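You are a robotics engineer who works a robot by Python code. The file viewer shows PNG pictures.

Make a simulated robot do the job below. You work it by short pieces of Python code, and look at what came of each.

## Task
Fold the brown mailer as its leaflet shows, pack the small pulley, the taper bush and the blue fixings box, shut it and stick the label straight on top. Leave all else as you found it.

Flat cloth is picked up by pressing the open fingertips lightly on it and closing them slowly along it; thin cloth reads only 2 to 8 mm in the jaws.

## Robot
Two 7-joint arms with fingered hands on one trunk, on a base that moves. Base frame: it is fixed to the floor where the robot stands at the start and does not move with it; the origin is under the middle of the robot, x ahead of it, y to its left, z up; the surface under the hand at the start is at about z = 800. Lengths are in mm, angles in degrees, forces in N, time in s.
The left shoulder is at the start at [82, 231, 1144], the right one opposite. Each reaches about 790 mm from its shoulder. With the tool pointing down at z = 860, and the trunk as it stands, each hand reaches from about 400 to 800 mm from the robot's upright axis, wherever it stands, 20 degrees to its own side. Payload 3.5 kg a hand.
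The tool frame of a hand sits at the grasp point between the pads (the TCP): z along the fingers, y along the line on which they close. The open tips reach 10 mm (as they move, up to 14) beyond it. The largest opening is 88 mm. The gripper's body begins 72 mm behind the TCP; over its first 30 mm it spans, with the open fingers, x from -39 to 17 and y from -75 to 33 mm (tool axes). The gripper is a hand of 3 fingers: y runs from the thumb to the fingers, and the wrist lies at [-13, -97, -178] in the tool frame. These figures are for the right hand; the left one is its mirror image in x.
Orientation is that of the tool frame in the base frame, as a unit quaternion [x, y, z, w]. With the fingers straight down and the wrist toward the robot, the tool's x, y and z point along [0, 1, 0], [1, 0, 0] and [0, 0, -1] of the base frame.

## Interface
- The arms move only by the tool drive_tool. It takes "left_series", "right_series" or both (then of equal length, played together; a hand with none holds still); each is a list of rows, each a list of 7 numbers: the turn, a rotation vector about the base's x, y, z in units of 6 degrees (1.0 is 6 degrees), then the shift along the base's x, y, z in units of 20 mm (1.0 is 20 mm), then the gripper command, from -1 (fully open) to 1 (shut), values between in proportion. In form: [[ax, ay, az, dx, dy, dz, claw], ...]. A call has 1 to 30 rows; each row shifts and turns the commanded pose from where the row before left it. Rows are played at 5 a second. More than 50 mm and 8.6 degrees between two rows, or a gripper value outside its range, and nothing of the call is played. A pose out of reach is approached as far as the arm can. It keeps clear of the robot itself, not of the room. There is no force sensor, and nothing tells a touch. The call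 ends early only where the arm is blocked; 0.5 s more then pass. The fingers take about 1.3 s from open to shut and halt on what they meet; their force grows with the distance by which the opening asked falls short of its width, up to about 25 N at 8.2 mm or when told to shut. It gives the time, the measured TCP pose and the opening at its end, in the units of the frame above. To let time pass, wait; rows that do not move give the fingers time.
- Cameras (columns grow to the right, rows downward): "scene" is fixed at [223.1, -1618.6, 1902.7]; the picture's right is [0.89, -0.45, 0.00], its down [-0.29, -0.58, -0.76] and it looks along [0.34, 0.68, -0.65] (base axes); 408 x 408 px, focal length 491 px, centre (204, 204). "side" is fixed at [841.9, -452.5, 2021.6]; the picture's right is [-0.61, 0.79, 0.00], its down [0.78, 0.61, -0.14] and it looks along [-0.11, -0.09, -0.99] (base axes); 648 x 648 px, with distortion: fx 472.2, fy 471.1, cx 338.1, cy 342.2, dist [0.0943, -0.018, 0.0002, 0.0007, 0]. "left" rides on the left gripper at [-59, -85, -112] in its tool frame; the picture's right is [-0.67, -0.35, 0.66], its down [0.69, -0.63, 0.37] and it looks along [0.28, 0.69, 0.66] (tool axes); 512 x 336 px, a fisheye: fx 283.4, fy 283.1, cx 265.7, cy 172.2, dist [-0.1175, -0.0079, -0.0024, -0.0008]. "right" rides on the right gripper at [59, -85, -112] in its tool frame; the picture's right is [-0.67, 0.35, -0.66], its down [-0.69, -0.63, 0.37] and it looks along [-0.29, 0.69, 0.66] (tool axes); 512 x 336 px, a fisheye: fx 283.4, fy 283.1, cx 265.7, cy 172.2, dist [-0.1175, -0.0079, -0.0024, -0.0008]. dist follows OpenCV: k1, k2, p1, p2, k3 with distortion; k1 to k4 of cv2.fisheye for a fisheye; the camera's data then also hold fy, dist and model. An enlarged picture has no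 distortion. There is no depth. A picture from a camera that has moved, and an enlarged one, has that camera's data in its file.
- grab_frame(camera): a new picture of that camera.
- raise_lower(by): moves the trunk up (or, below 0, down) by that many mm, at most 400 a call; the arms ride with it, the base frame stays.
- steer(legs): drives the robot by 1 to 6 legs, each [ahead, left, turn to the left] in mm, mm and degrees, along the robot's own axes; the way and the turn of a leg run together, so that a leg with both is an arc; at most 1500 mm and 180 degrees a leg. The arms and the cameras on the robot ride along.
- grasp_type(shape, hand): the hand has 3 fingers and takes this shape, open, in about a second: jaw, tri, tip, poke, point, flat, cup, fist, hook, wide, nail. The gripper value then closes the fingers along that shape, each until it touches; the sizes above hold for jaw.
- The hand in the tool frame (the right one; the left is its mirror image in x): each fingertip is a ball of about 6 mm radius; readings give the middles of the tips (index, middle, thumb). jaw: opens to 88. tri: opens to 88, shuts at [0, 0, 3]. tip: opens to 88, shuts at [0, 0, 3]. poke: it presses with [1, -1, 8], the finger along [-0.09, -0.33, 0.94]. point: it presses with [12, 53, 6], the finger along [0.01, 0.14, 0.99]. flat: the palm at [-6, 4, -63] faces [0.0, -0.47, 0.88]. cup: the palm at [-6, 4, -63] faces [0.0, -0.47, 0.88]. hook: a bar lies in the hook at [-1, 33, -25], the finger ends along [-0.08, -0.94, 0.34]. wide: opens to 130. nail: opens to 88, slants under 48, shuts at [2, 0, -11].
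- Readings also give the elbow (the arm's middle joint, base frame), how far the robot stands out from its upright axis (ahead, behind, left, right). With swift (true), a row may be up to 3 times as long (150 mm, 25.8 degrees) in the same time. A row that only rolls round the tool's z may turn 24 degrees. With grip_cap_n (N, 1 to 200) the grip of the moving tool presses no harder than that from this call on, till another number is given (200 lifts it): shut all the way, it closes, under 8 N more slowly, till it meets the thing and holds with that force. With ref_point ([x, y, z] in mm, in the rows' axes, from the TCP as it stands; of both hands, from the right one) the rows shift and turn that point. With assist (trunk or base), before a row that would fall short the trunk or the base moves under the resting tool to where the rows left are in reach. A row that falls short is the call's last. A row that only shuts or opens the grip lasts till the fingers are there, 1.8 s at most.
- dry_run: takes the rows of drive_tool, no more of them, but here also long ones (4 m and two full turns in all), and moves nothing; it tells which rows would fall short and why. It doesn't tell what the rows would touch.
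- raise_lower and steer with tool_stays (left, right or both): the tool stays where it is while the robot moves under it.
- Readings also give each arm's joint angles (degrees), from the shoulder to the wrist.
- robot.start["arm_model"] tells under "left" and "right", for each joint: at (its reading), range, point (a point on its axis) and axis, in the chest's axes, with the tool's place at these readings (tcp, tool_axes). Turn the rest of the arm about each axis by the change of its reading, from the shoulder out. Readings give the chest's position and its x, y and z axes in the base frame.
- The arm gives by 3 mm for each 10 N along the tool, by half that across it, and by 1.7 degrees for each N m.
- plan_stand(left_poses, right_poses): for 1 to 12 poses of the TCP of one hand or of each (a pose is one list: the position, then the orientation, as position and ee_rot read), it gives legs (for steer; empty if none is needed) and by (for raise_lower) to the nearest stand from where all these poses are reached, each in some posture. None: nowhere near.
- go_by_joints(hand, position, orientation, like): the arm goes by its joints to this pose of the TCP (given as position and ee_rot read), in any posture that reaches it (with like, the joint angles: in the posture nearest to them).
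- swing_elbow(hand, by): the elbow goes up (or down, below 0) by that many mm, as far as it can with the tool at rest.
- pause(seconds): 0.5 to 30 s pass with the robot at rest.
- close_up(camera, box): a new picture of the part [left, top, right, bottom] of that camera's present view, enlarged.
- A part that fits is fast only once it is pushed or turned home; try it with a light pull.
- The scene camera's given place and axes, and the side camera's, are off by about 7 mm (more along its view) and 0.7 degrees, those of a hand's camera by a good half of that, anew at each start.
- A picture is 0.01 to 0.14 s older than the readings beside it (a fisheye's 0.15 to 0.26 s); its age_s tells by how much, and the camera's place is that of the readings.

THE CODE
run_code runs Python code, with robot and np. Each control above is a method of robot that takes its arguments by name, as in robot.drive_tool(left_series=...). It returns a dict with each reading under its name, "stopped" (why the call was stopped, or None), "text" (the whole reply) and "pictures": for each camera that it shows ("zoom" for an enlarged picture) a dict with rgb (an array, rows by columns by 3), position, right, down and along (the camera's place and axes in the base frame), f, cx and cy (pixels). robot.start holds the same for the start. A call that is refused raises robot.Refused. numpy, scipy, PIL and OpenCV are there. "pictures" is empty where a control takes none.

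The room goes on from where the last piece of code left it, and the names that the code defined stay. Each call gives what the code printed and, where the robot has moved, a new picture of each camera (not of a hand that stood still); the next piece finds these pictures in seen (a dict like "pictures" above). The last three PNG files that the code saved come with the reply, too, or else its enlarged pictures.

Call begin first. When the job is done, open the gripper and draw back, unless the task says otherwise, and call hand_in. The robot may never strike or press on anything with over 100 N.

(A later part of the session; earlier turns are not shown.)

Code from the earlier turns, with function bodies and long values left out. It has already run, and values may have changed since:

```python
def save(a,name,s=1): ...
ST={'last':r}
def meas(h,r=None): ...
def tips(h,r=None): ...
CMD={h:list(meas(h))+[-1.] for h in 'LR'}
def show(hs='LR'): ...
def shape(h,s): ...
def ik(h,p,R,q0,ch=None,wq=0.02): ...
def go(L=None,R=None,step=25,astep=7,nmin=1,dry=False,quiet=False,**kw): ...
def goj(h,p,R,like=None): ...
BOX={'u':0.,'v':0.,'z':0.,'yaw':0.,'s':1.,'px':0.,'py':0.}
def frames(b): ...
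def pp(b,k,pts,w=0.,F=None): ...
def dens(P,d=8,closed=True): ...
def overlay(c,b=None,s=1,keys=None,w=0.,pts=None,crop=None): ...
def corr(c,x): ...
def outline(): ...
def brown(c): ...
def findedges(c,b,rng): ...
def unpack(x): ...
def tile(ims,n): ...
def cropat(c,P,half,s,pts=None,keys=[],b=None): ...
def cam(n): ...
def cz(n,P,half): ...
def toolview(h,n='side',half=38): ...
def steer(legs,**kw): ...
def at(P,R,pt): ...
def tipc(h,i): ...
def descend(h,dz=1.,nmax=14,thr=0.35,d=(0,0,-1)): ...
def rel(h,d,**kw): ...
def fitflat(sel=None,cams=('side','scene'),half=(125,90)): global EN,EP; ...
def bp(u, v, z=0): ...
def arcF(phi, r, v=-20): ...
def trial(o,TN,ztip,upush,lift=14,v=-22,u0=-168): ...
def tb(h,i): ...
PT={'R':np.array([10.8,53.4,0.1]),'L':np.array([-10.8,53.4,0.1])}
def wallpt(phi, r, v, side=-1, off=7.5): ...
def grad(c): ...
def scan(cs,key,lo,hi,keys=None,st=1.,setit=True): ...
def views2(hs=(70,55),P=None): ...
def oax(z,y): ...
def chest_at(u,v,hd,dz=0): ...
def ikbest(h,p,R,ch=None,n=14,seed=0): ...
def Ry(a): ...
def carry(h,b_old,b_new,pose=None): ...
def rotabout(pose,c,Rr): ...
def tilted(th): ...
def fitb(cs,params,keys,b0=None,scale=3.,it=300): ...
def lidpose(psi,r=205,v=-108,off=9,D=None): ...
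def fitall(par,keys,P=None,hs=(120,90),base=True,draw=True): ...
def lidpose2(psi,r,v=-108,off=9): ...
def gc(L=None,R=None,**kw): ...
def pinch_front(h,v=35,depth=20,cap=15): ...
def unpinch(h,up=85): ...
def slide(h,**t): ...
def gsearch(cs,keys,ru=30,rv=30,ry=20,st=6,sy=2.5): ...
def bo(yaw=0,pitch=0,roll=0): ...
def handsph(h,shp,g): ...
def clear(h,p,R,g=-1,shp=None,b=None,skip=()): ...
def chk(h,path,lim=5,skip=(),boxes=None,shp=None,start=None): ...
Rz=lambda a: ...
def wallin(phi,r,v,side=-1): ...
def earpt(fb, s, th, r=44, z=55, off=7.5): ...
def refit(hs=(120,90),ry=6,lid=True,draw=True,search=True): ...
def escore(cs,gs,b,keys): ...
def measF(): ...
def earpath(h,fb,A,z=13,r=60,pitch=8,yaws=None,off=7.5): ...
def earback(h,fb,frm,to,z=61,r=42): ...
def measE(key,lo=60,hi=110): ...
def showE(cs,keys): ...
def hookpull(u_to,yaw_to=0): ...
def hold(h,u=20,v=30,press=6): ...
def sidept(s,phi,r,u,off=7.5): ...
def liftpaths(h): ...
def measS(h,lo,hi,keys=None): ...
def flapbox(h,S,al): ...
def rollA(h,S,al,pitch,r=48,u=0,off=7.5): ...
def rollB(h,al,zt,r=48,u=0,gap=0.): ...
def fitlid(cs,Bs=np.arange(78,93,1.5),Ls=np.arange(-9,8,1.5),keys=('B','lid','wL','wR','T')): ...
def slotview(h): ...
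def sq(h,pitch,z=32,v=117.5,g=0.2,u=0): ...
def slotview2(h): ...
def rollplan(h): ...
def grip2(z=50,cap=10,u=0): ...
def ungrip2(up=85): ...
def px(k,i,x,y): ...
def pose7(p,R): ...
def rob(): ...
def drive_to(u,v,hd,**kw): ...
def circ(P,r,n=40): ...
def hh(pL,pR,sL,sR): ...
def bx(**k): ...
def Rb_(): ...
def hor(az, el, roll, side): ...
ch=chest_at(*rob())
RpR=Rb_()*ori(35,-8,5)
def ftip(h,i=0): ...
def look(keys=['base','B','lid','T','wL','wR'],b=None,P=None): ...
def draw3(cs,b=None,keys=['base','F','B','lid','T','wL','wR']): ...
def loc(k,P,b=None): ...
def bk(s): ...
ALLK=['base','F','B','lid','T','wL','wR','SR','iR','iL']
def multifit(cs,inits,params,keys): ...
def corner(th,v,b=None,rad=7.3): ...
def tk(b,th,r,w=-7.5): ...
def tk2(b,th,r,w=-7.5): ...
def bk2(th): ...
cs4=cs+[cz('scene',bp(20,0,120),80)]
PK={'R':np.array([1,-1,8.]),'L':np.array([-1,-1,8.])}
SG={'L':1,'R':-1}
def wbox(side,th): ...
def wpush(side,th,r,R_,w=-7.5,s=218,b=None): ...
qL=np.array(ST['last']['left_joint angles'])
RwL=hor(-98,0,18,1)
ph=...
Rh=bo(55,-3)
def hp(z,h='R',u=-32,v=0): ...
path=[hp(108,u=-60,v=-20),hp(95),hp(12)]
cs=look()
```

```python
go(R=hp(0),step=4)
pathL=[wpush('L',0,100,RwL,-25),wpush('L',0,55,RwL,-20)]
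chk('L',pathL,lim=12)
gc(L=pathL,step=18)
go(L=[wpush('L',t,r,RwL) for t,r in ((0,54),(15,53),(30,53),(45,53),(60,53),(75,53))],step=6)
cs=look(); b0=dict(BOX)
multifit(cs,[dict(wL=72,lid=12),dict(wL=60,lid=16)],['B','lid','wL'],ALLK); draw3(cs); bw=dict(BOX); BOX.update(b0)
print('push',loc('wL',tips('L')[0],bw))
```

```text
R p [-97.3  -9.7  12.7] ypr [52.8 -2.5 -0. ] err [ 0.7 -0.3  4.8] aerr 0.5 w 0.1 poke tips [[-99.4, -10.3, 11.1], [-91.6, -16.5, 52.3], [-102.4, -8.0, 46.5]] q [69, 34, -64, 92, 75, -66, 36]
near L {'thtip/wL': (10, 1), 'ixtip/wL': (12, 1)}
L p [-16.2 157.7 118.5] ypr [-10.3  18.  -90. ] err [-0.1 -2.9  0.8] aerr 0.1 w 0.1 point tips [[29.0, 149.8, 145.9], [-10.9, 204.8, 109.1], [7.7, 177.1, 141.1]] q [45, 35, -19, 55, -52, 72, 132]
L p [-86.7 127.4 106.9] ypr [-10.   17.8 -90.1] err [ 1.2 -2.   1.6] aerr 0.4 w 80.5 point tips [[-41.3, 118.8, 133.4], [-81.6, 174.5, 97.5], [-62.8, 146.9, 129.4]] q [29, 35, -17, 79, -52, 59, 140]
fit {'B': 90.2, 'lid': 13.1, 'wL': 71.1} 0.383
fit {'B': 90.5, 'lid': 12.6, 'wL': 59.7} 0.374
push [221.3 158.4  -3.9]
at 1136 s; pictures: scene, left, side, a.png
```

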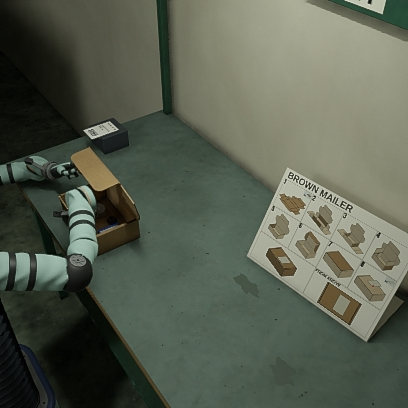

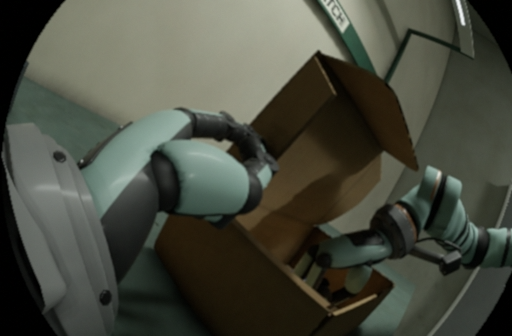

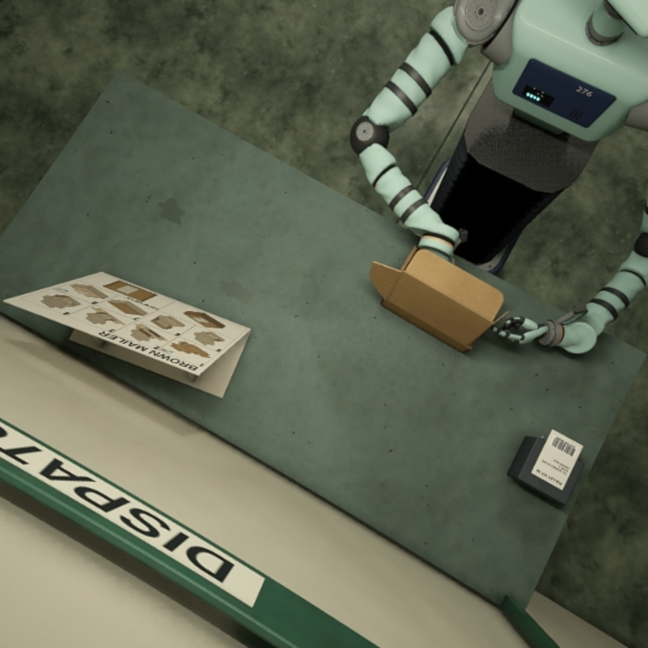

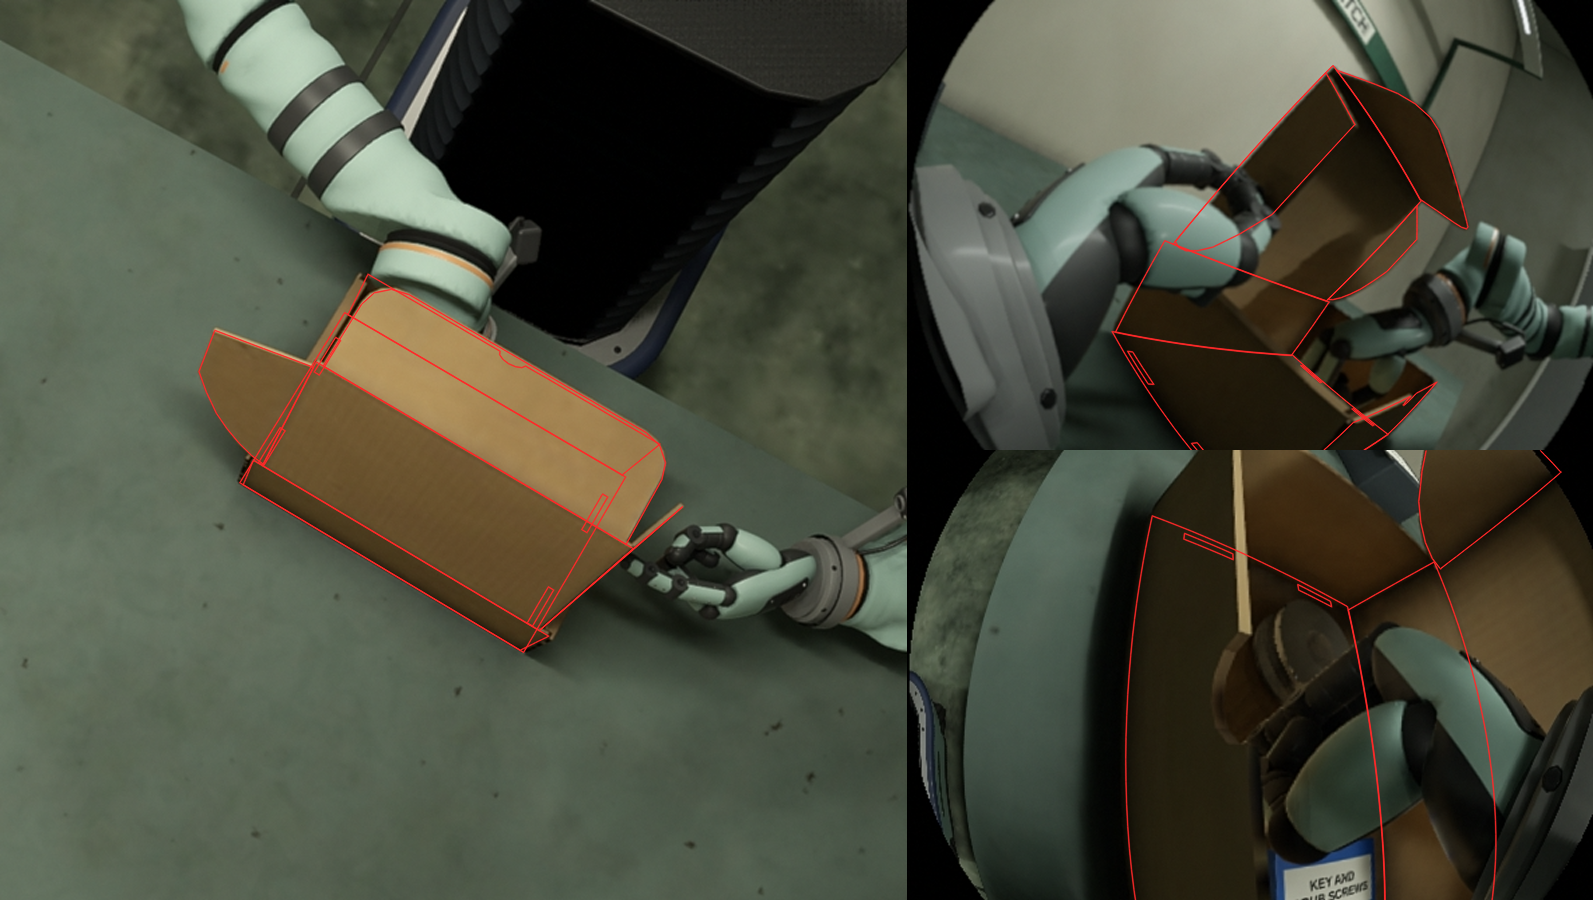

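```python
go(L=[wpush('L',t,r,RwL) for t,r in ((90,54),(105,54),(118,54),(130,54))],step=5)
cs=look(); b0=dict(BOX)
multifit(cs,[dict(wL=126,lid=5,B=88),dict(wL=118,lid=3,B=85),dict(wL=110,lid=3,B=83)],['B','lid','wL'],ALLK); draw3(cs); bw=dict(BOX); BOX.update(b0)
print('push',loc('wL',tips('L')[0],bw))
```

```text
L p [-75.4  76.5 115.1] ypr [-10.   18.2 -90.1] err [-0.2 -2.3  1. ] aerr 0.4 w 80.5 point tips [[-31.1, 68.9, 141.4], [-70.3, 123.6, 105.7], [-51.6, 96.1, 137.7]] q [33, 31, -19, 80, -55, 52, 144]
fit {'B': 91.5, 'lid': 3.1, 'wL': 126.1} 0.366
fit {'B': 91.5, 'lid': 3.0, 'wL': 112.3} 0.36
fit {'B': 91.5, 'lid': 3.1, 'wL': 110.0} 0.36
push [221.  160.5   2.5]
at 1139 s; pictures: scene, left, side, a.png
```

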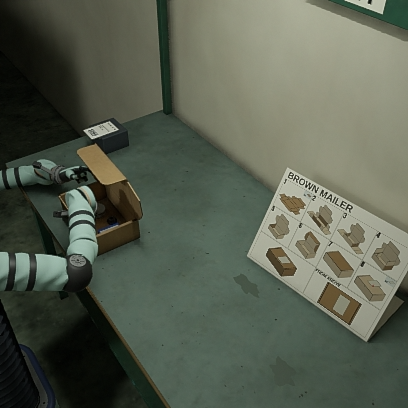

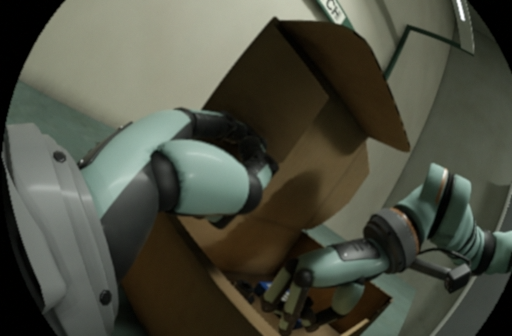

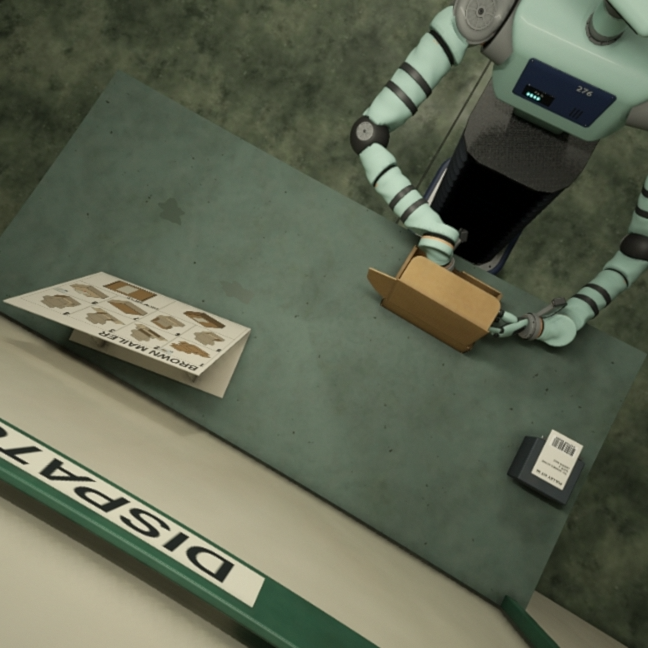

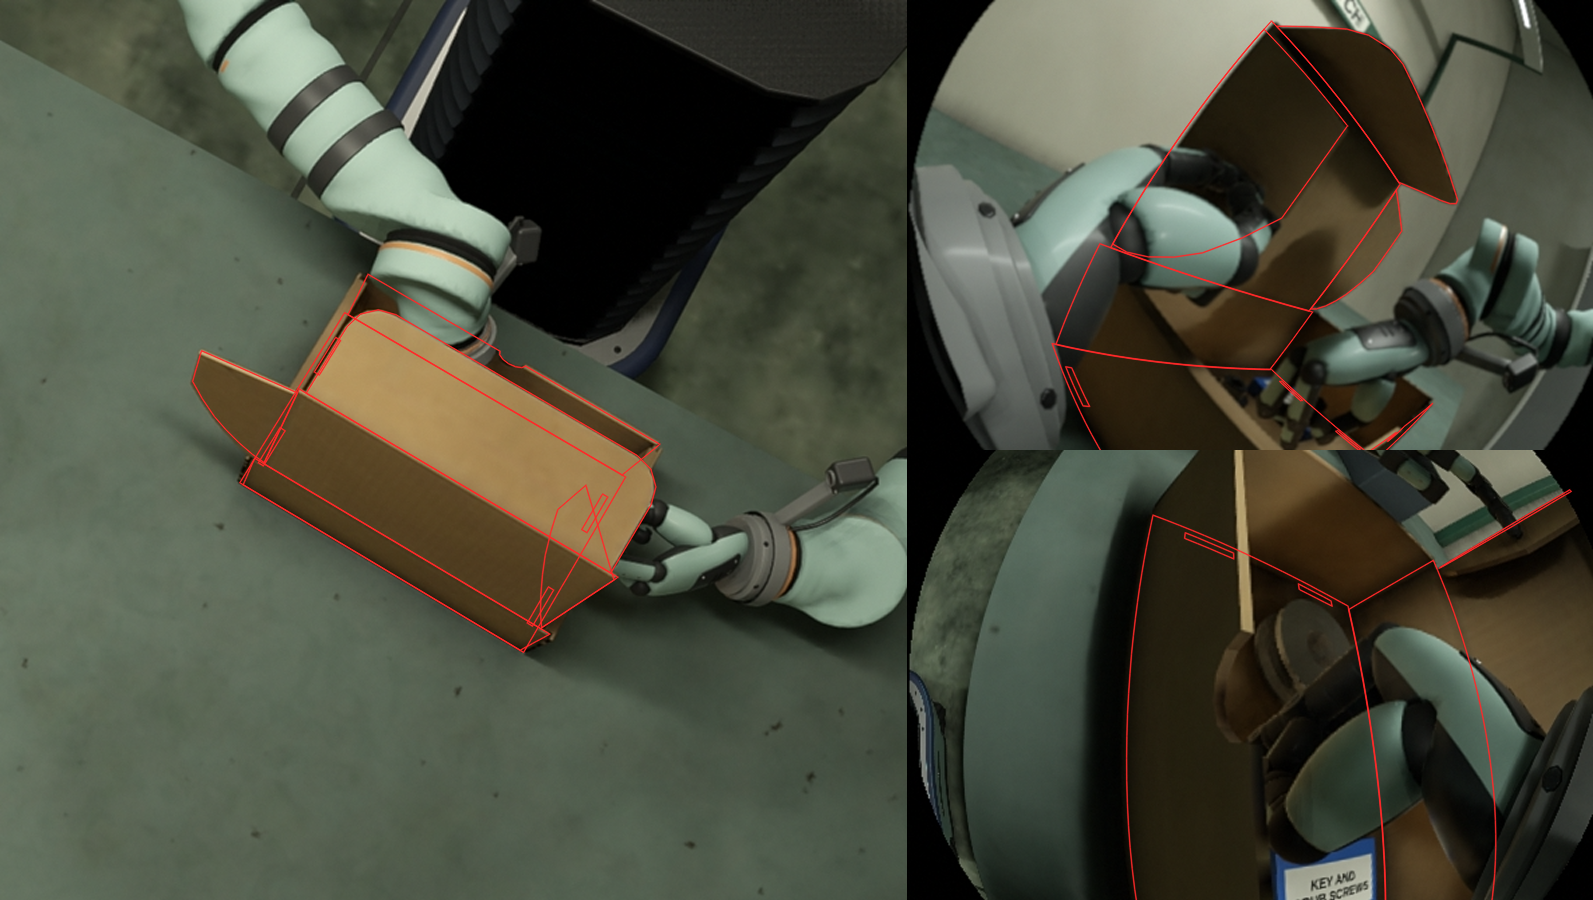

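```python
go(L=[wpush('L',t,r,RwL) for t,r in ((115,52),(100,52),(85,52),(70,56))]+[wpush('L',70,60,RwL,-30)],step=7)
cs=look(); b0=dict(BOX)
multifit(cs,[dict(wL=94,lid=7,B=90)],['B','lid'],['B','lid','T','wR'])
print(scan(cs[1:],'wL',75,115)); draw3(cs)
```

```text
L p [-84.6 155.1 106.9] ypr [-10.3  17.9 -90.1] err [-0.2 -2.   1.7] aerr 0.1 w 80.5 point tips [[-38.0, 146.6, 133.5], [-79.2, 202.2, 97.5], [-60.6, 174.5, 129.5]] q [30, 37, -16, 76, -52, 64, 138]
fit {'B': 91.2, 'lid': 4.8} 0.445
94.0
at 1144 s; pictures: scene, left, side, a.png
```

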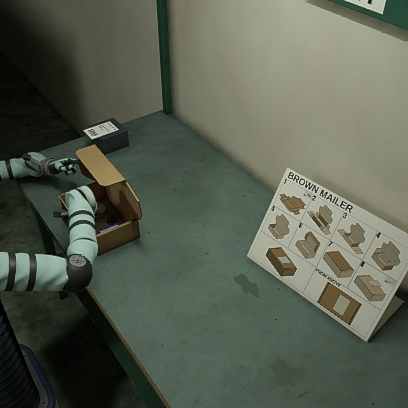

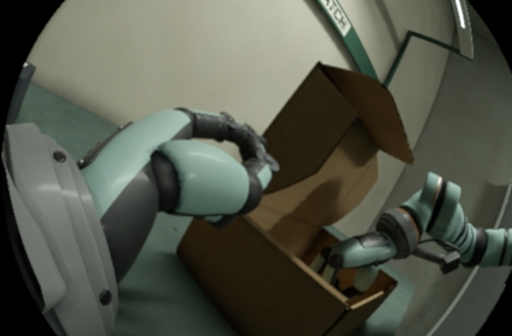

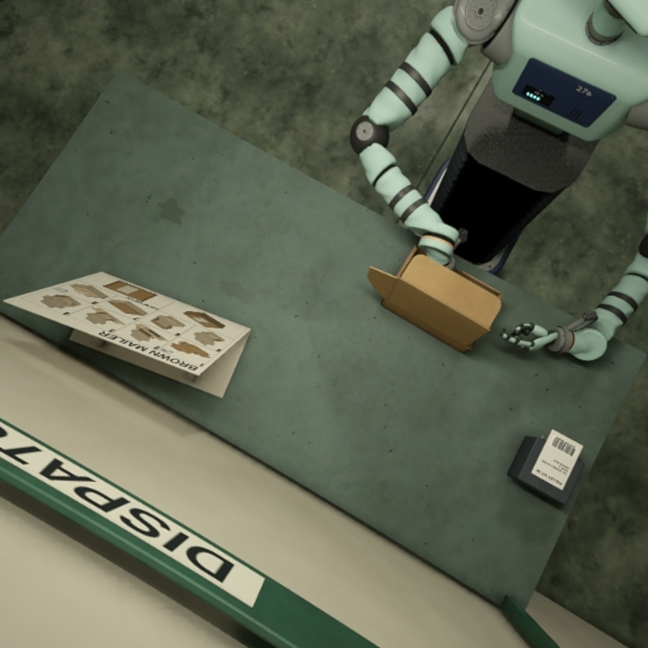

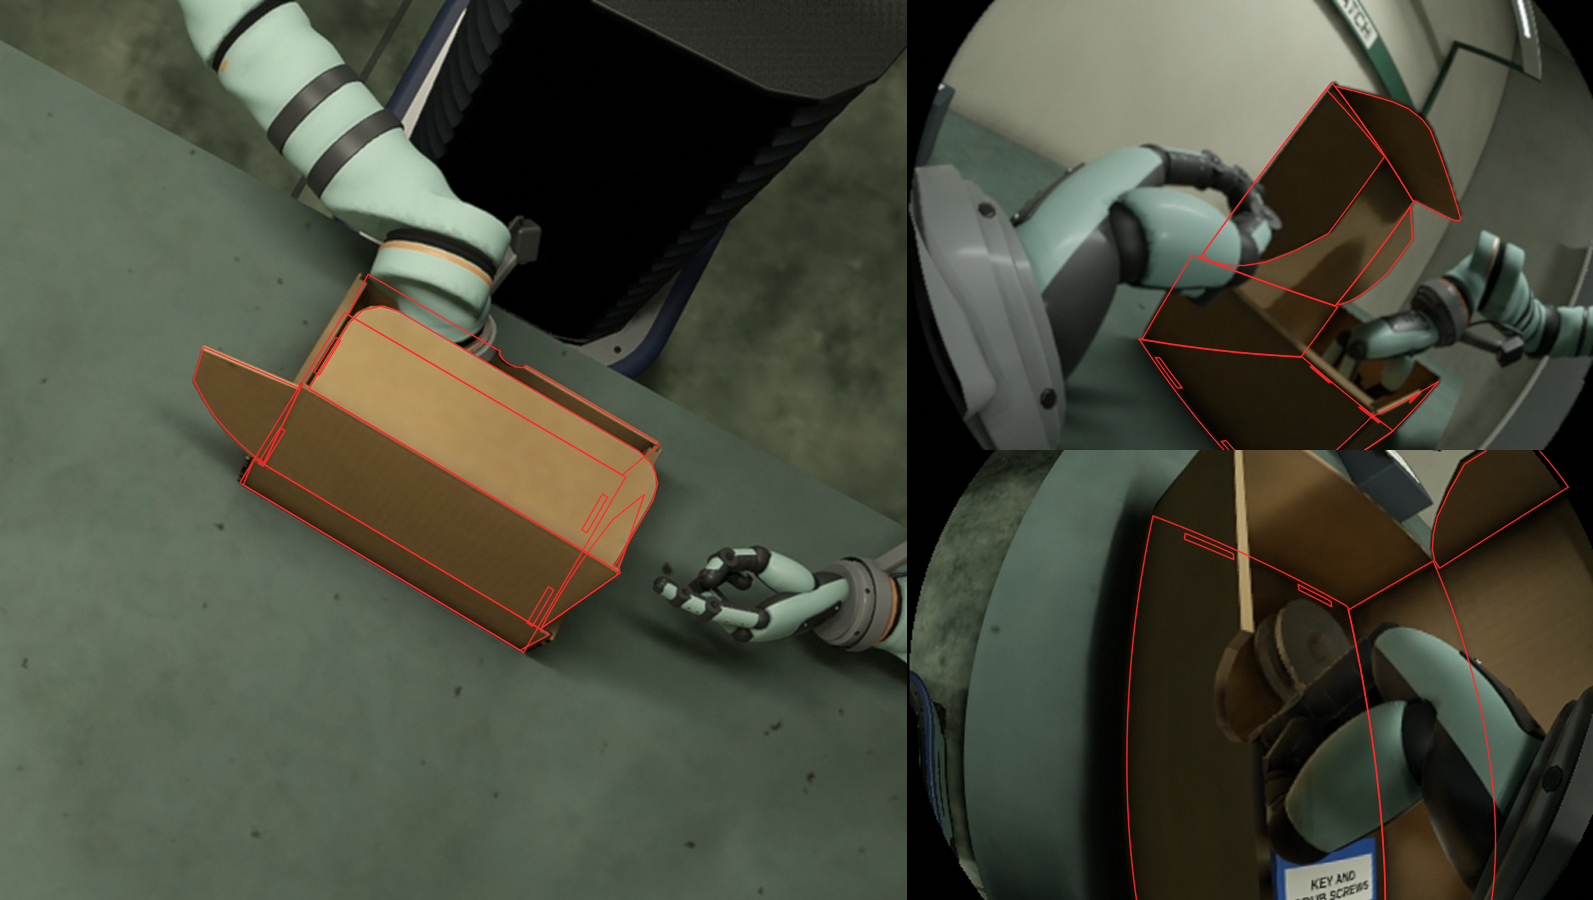

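```python
pathR=[hp(55),hp(90,u=-42,v=-4),hp(108,u=-62,v=-20),(np.array([-175,-130,160.]),Rh,-1)]
chk('R',pathR,lim=14); gc(R=pathR,step=18)
shape('R','point')
RwR=hor(98,0,18,-1)
BOX['wR']=0
pathR=[(np.array([-130,-240,160.]),hor(70,-30,25,-1),-1),wpush('R',0,125,RwR,-20)]
chk('R',pathR,lim=20); gc(R=pathR)
Rh=bo(-55,-3)
pathL=[(np.array([-130,190,160.]),hor(-75,-25,25,1),-1),(np.array([-175,110,160.]),Rh,-1)]
chk('L',pathL,lim=20); gc(L=pathL)
shape('L','poke')
path=[hp(108,'L',u=-62,v=20),hp(90,'L',u=-42,v=4),hp(55,'L'),hp(10,'L')]
chk('L',path,lim=14)
```

```text
near R {'ixtip/base': (5, 0), 'ixtip/table': (8, 0), 'wrist/T': (9, 0), 'flange/T': (11, 1)}
R p [-173.  -130.5  157.1] ypr [52.8 -2.9 -0. ] err [ 2.  -0.5 -2.9] aerr 0.2 w 0.1 poke tips [[-174.9, -130.6, 155.2], [-167.1, -137.1, 196.7], [-177.9, -128.4, 190.9]] q [72, 67, -52, 125, 98, -76, 44]
near R {}
R p [ -33.2 -258.9  115. ] ypr [ 5.7 18.  90.2] err [ 0.1 -2.3 -2.2] aerr 0.3 w 80.3 point tips [[13.4, -254.3, 142.4], [-31.8, -307.3, 105.5], [-10.9, -279.6, 137.3]] q [58, 60, -75, 60, 13, 74, 100]
near L {}
L p [-173.1  107.   162.1] ypr [-57.   -3.    0.2] err [ 1.9 -3.   2.1] aerr 0.4 w 80.5 point tips [[-154.1, 57.7, 159.1], [-168.5, 114.1, 209.7], [-171.2, 75.7, 184.1]] q [143, 60, -143, 123, -62, 11, 174]
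near L {'flange/T': (11, 2), 'wrist/T': (9, 3), 'ixtip/base': (7, 3), 'ixtip/table': (10, 3)}
at 1160 s; pictures: scene, right, left, side
```

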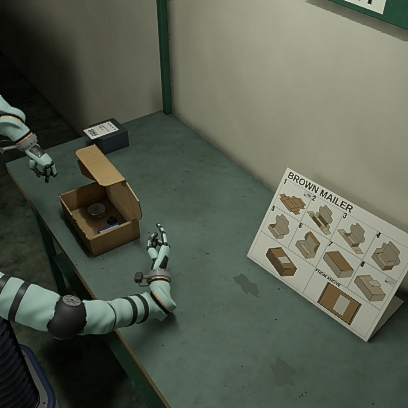

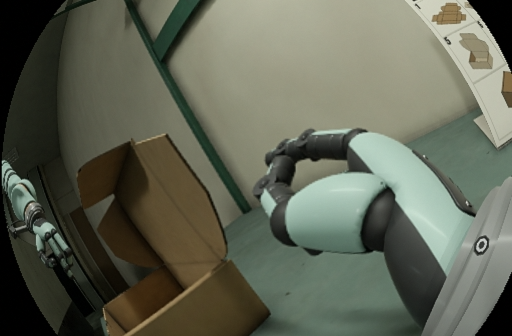

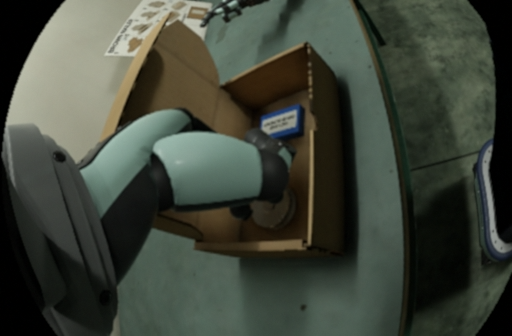

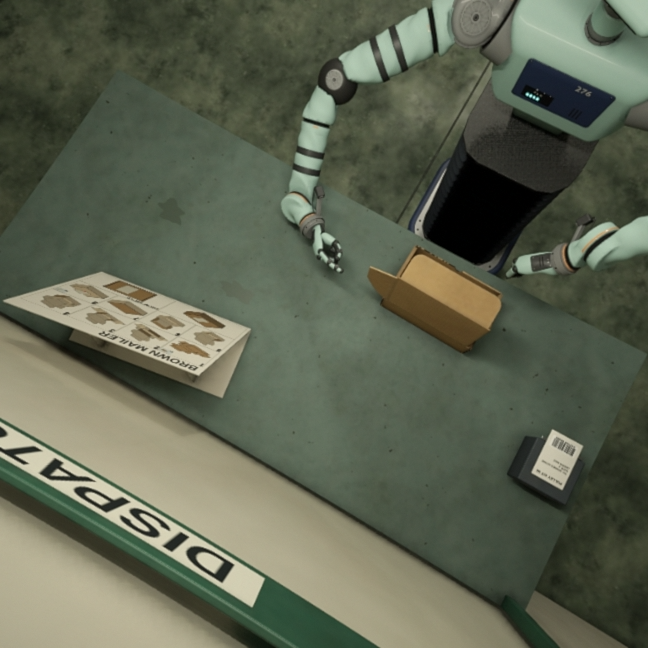

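```python
r=go(L=(np.array([-190,300,210.]),bo(-50,-3),-1),dry=True,step=45)
r=go(L=(np.array([-190,300,210.]),bo(-30,-3),-1),dry=True,step=45)
r=go(L=(np.array([-190,300,210.]),bo(-70,10),-1),dry=True,step=45)
```

```text
5 ['every row is in reach']
5 ['left hand would fall short: row 2 (row 2: joint 3, 7 at its end (1 is at the shoulder); short by 19.0 mm and 3.0 degrees; another posture of the arm reaches the last pose; with assist the robot looks for a place from which the rows are in reach)']
5 ['every row is in reach']
at 1160 s; pictures: scene, side
```

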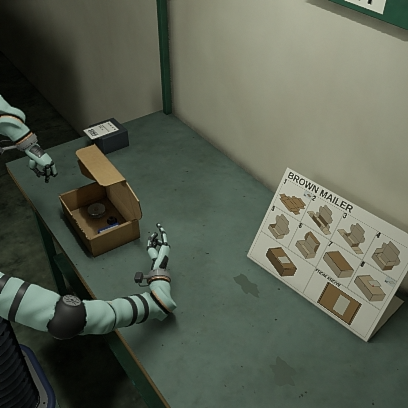

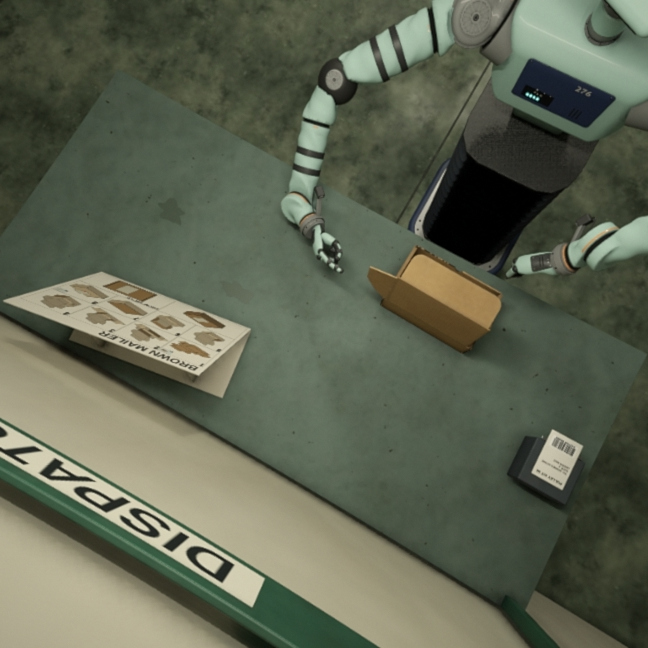

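```python
go(L=(np.array([-190,320,215.]),bo(-65,5),-1))
goj('L',np.array([-170,300,200.]),bo(-35,-3),like=[60,95,-52,120,108,-55,15])
path=[(np.array([-170,110,160.]),Rh,-1),hp(108,'L',u=-62,v=20),hp(90,'L',u=-42,v=4),hp(55,'L'),hp(12,'L')]
chk('L',path,lim=14); gc(L=path,step=18)
for z in (6,3,0):
    go(L=hp(z,'L'),step=4,quiet=True); p,R_=meas('L')[:2]
    print(z,(p-CMD['L'][0]).round(1),ST['last']['left_fingertips'][0],tips('L')[0].round(1))
cs=look(); multifit(cs,[{}],['u','v','yaw','B','lid'],ALLK); draw3(cs)
```

```text
L p [-188.3  317.8  217.2] ypr [-67.1   5.2   0.2] err [ 1.7 -2.2  2.2] aerr 0.3 w 0.1 poke tips [[-190.5, 317.0, 215.7], [-183.5, 326.6, 256.0], [-195.5, 322.0, 250.8]] q [125, 107, -120, 110, -56, 63, 101]
L p [-169.9  300.2  199.8] ypr [-37.4  -3.2  -0.1] err [ 0.1  0.2 -0.2] aerr 0.3 w 0.1 poke tips [[-170.6, 297.9, 196.7], [-165.4, 306.9, 239.1], [-174.2, 297.3, 234.1]] q [65, 103, -51, 120, 121, -60, 14]
near L {'flange/T': (11, 3), 'wrist/T': (9, 4), 'ixtip/base': (9, 4), 'ixtip/table': (12, 4)}
L p [-98.4 -12.6  18.9] ypr [-57.5  -3.2  -0.3] err [-0.4 -2.1 -1. ] aerr 0.4 w 0.1 poke tips [[-99.8, -14.5, 15.8], [-91.8, -7.8, 58.1], [-103.3, -13.7, 53.2]] q [71, 38, -66, 93, 81, -64, 29]
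6 [ 0.3 -0.8  0.4] [-2.2, 1.0, 3.1] [-99.1 -13.2  11.2]
3 [ 0.6 -0.1  1.2] [-2.2, 1.0, 3.1] [-98.8 -12.5   9. ]
0 [ 0.6 -0.5  3.9] [-2.2, -0.9, 3.0] [-99.9 -11.4   8.9]
fit {'u': -66.4, 'v': -10.5, 'yaw': -2.1, 'B': 91.6, 'lid': 4.8} 0.347
at 1174 s; pictures: scene, left, side, a.png
```

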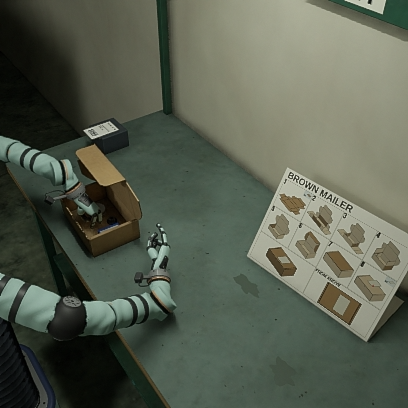

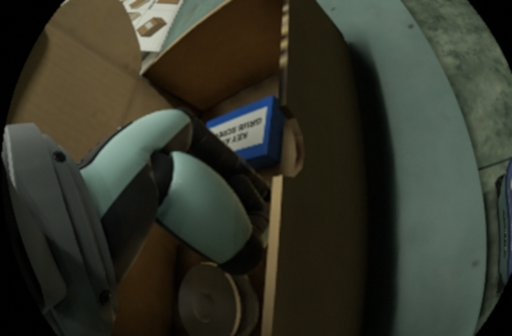

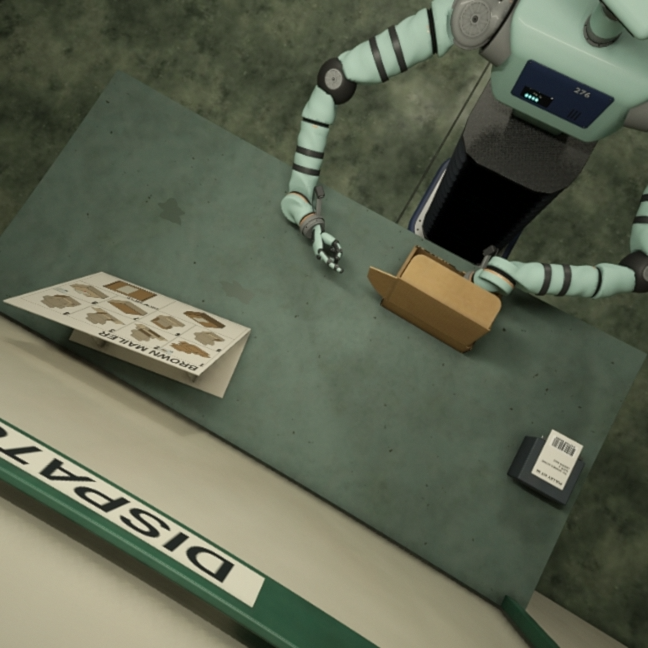

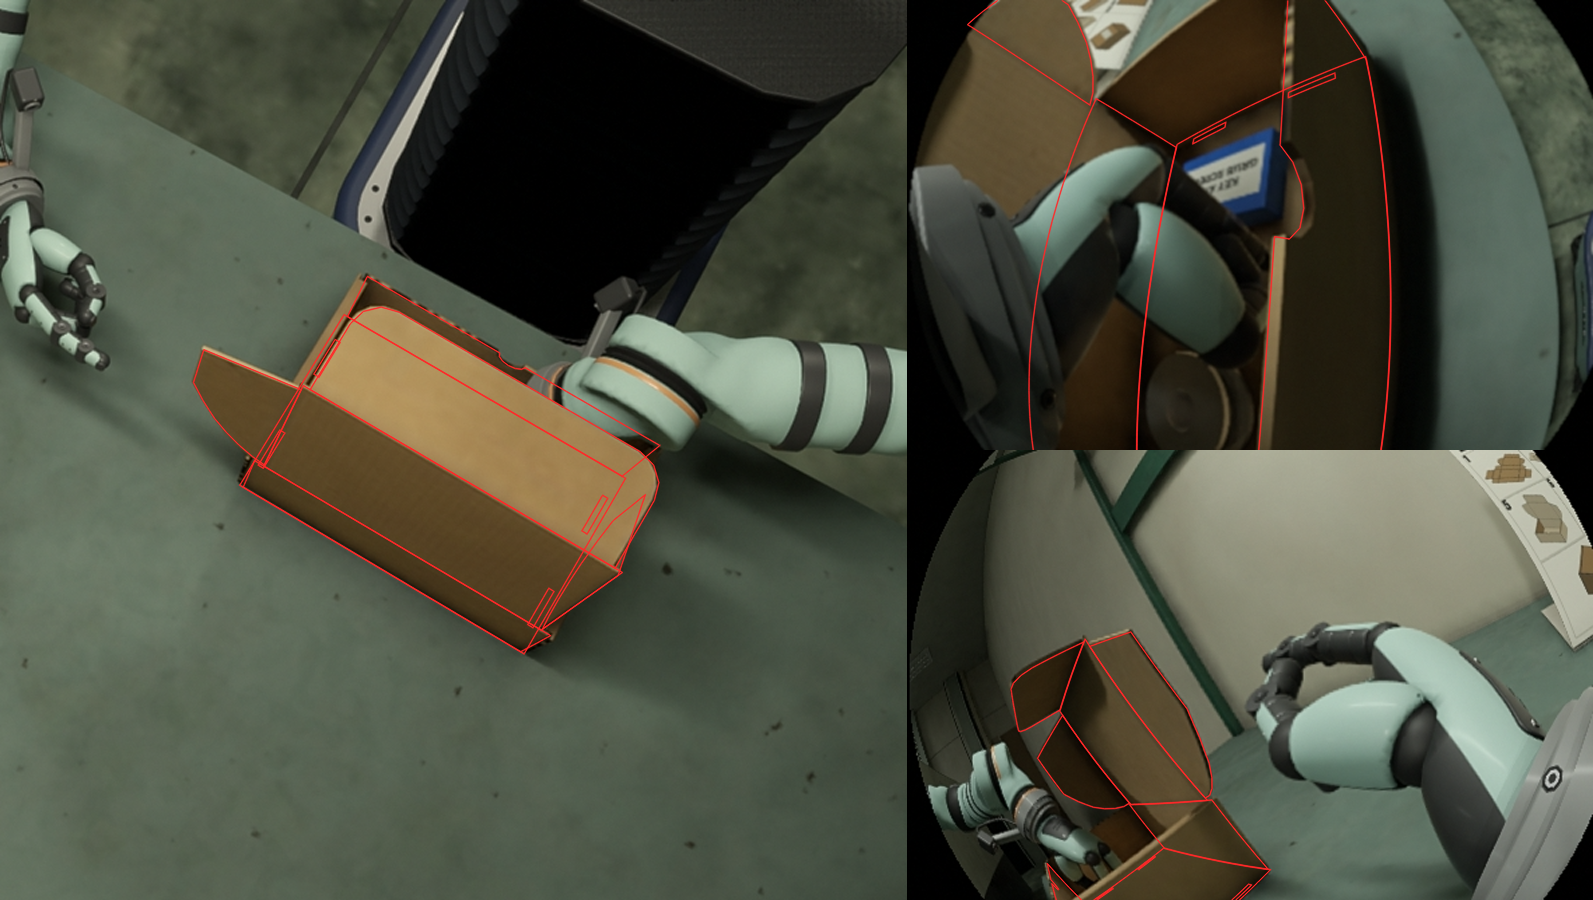

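```python
BOX.update(B=90.5,lid=7.5)
pathR=[wpush('R',0,100,RwR,-25),wpush('R',0,54,RwR,-20)]
chk('R',pathR,lim=12)
gc(R=pathR,step=18)
gc(R=[wpush('R',t,r,RwR) for t,r in ((0,53),(15,53),(30,53),(45,53),(60,53),(75,53),(90,54),(105,54),(118,54),(128,54))],step=6)
cs=look(); b0=dict(BOX)
multifit(cs,[dict(wR=126,lid=3,B=91)],['B','lid'],['B','lid','T','wL']); 
l=loc('wR',tips('R')[0]); print('push',l,'angle from tip',BOX['wR']+np.degrees((l[2]+7.5)/(-l[1]-112)),'scan',scan(cs[1:],'wR',110,150))
draw3(cs); bw=dict(BOX); BOX.update(b0)
```

```text
near R {'thtip/wR': (10, 1), 'ix2/wR': (12, 1), 'ixtip/wR': (12, 1)}
R p [ -28.9 -185.7  116. ] ypr [ 5.4 18.2 90.3] err [ 1.  -1.1 -1.6] aerr 0.4 w 80.3 point tips [[17.6, -181.3, 143.6], [-27.7, -234.0, 106.4], [-6.8, -206.5, 138.4]] q [58, 56, -73, 69, 19, 60, 98]
R p [ -82.3 -103.5  113.8] ypr [ 5.2 18.1 90.5] err [ 1.7 -2.4 -0.6] aerr 0.6 w 80.3 point tips [[-35.8, -99.2, 140.3], [-81.3, -151.8, 104.1], [-60.3, -124.4, 136.1]] q [51, 55, -66, 88, 30, 42, 87]
fit {'B': 92.8, 'lid': 1.8} 0.46
push [ 219.8 -155.1   -0.9] angle from tip 134.84002353455878 scan 126.0
at 1182 s; pictures: scene, right, side, a.png
```

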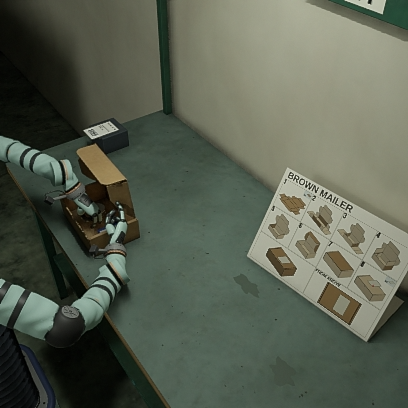

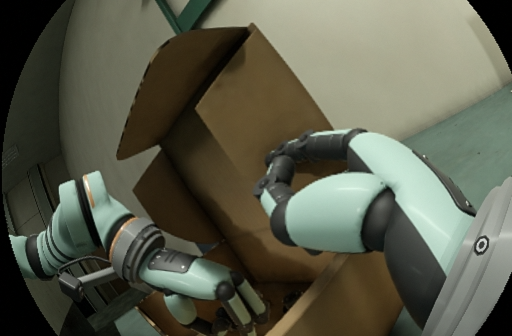

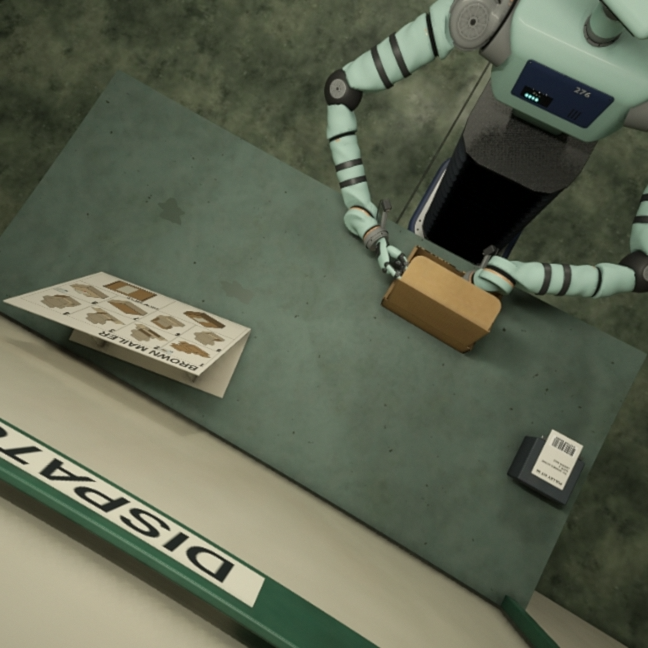

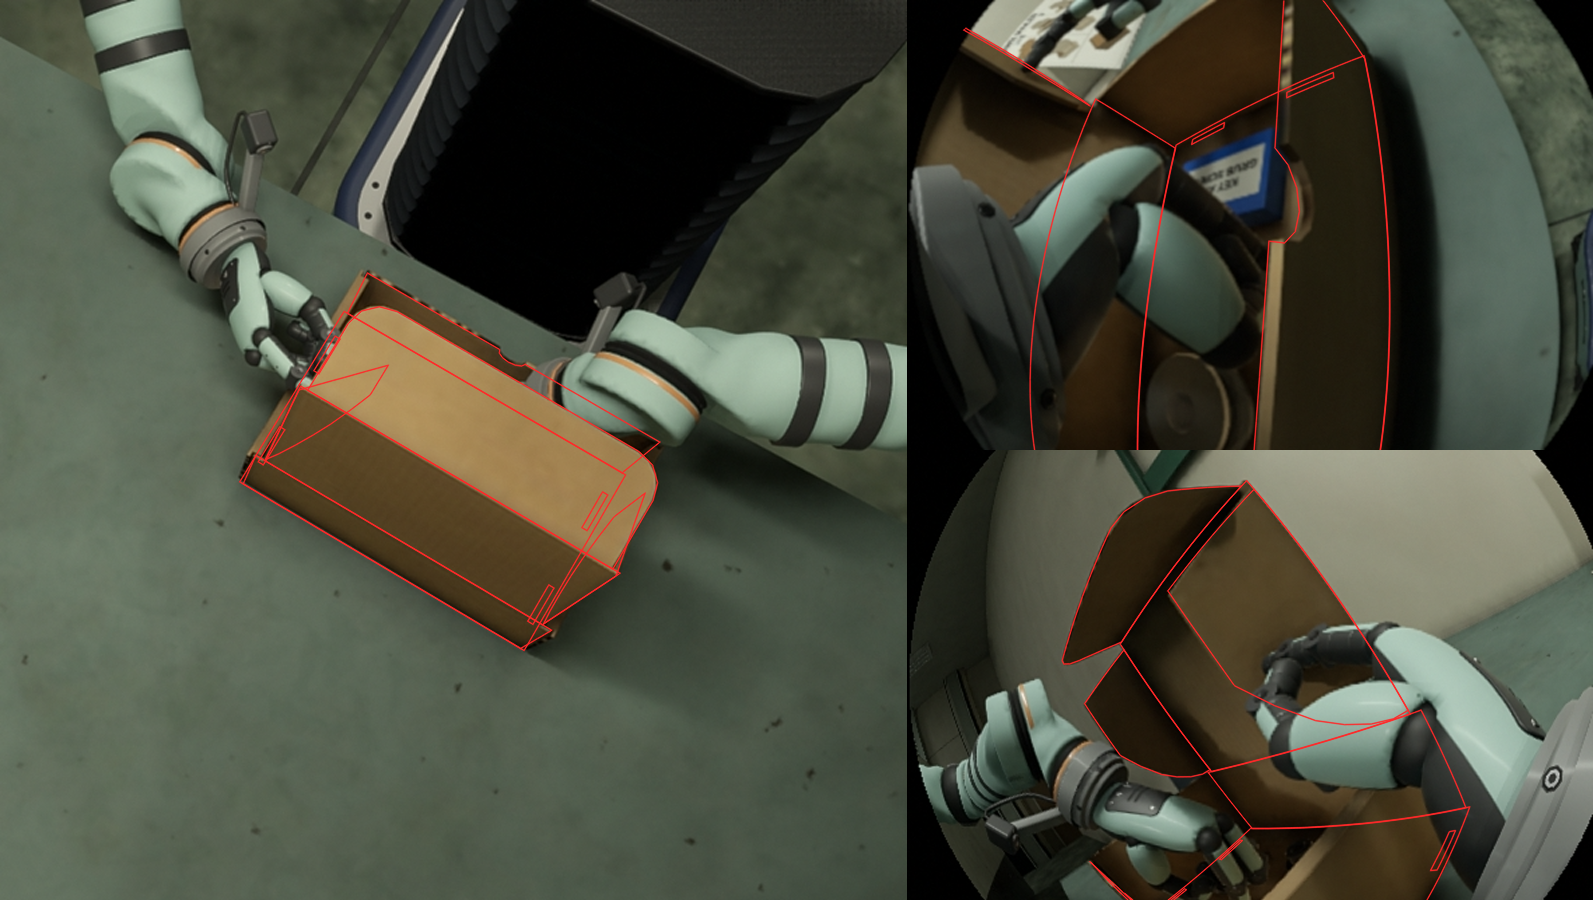

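```python
go(R=[wpush('R',131,54,RwR)],step=3,quiet=True)
go(R=[wpush('R',t,r,RwR) for t,r in ((115,52),(100,52),(85,52),(70,56))]+[wpush('R',70,60,RwR,-30)],step=7)
cs=look(); BOX['wR']=94
multifit(cs,[dict(lid=5,B=91)],['B','lid'],['B','lid','T','wL'])
print(scan(cs[1:2],'wR',75,115),scan(cs[2:],'wR',75,115),scan(cs[1:],'wR',75,115),scan(cs[2:],'wL',75,115,setit=False)); draw3(cs)
```

```text
R p [ -97.  -177.5  102.7] ypr [ 5.4 18.1 90.2] err [ 0.7 -0.7 -3. ] aerr 0.3 w 0.0 point tips [[-50.2, -173.2, 128.9], [-95.8, -225.9, 93.2], [-74.9, -198.2, 125.1]] q [48, 63, -68, 86, 24, 54, 90]
fit {'B': 88.8, 'lid': 8.3} 0.306
104.0 87.0 87.0 77.0
at 1187 s; pictures: scene, right, side, a.png
```

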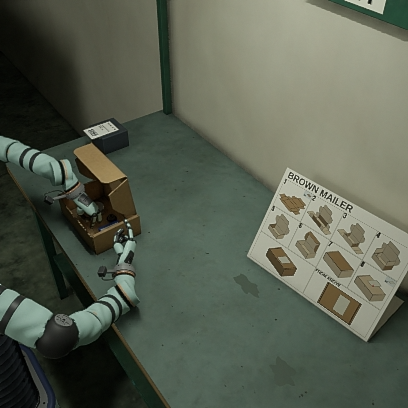

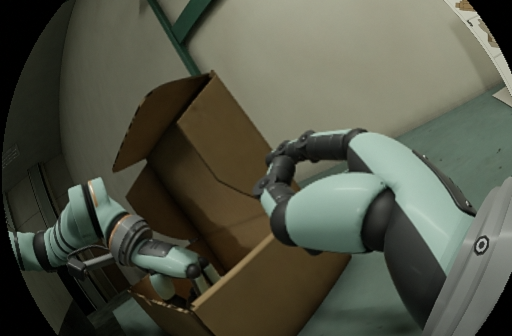

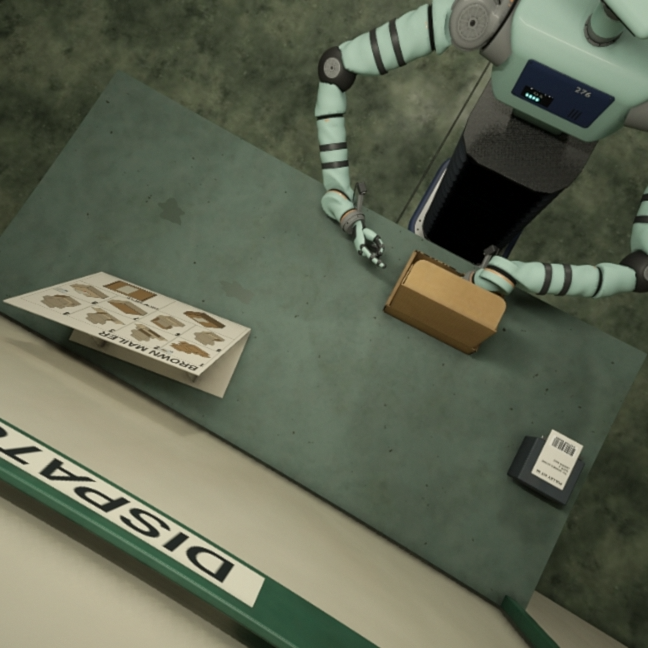

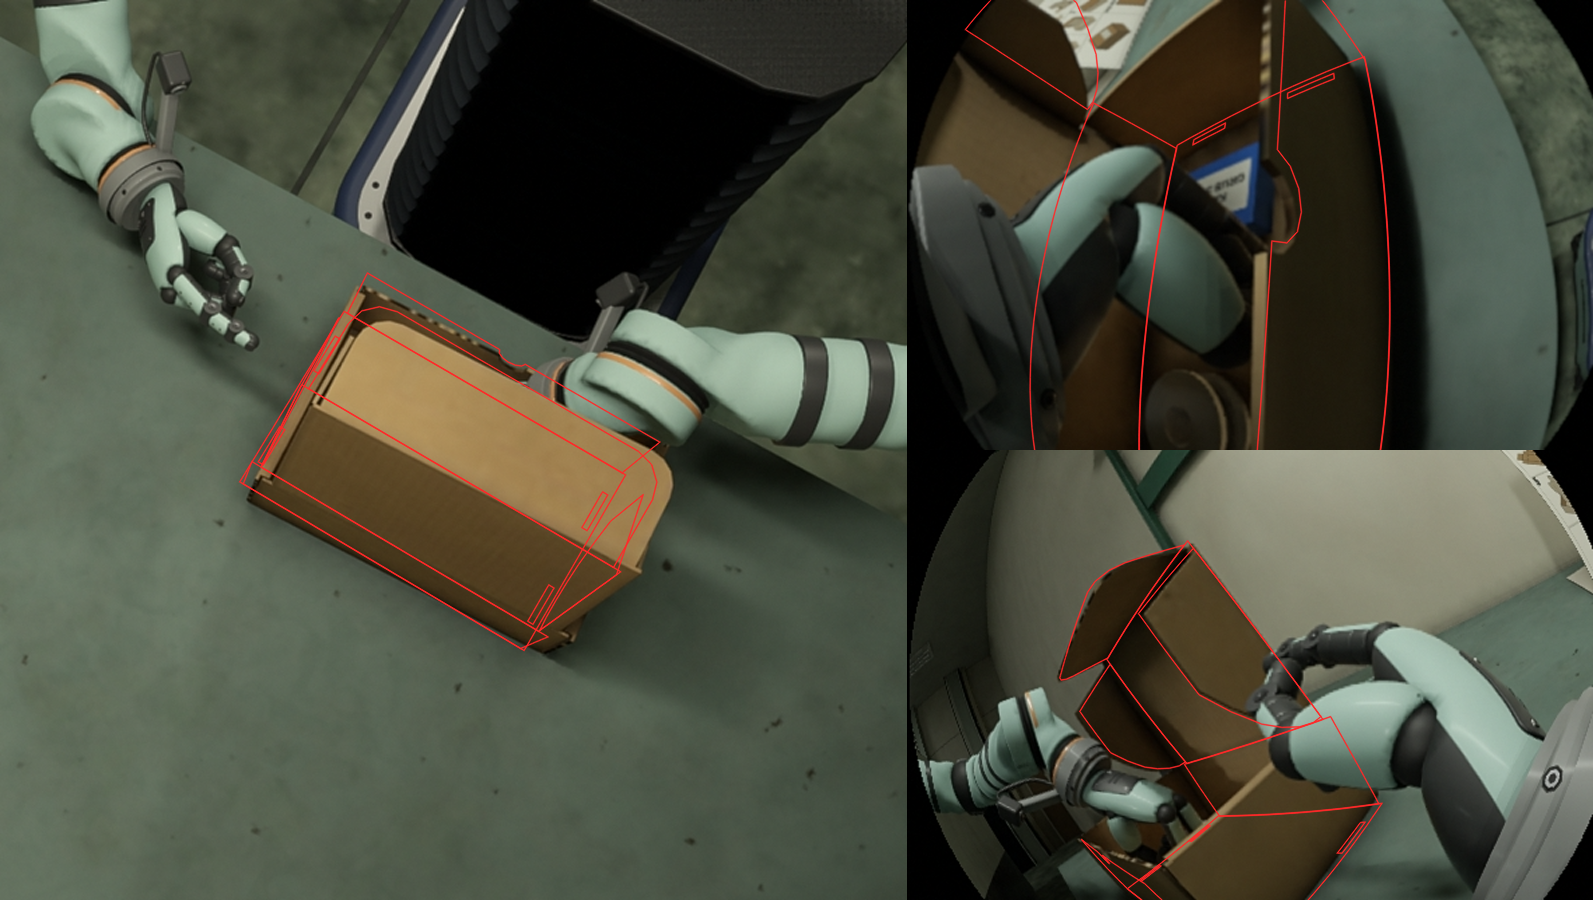

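```python
show('L'); print(ST['last']['left_fingertips'])
cs4=cs+[cz('scene',bp(20,0,120),80)]
BOX['wR']=94
multifit(cs4,[dict(u=BOX['u']+3,v=BOX['v']+9,yaw=0,lid=5,B=91),dict(u=BOX['u']+5,v=BOX['v']+8,yaw=-0.5,lid=7,B=89)],['u','v','yaw','B','lid'],ALLK)
print(scan(cs[1:2],'wR',75,115),scan(cs[2:],'wR',75,115),scan(cs[1:],'wR',75,115),scan(cs[2:],'wL',75,115,setit=False)); draw3(cs)
save(overlay(cs4[3],s=2.2,keys=ALLK),'b.png')
```

```text
L p [-97.5 -10.4  13. ] ypr [-57.5  -3.   -0.1] err [0.6 0.1 5.1] aerr 0.2 w 0.1 poke tips [[-99.8, -11.3, 11.1], [-91.0, -5.5, 52.3], [-102.5, -11.5, 47.3]] q [70, 37, -66, 92, 80, -63, 28]
[[-2.4, -0.4, 1.9], [8.0, -2.7, -39.2], [-4.9, -3.6, -34.1]]
fit {'u': -62.1, 'v': -4.5, 'yaw': 0.9, 'B': 91.8, 'lid': 5.0} 0.429
fit {'u': -62.0, 'v': -4.5, 'yaw': 0.8, 'B': 90.4, 'lid': 6.8} 0.429
94.0 89.0 92.0 94.0
at 1187 s; pictures: a.png, b.png
```

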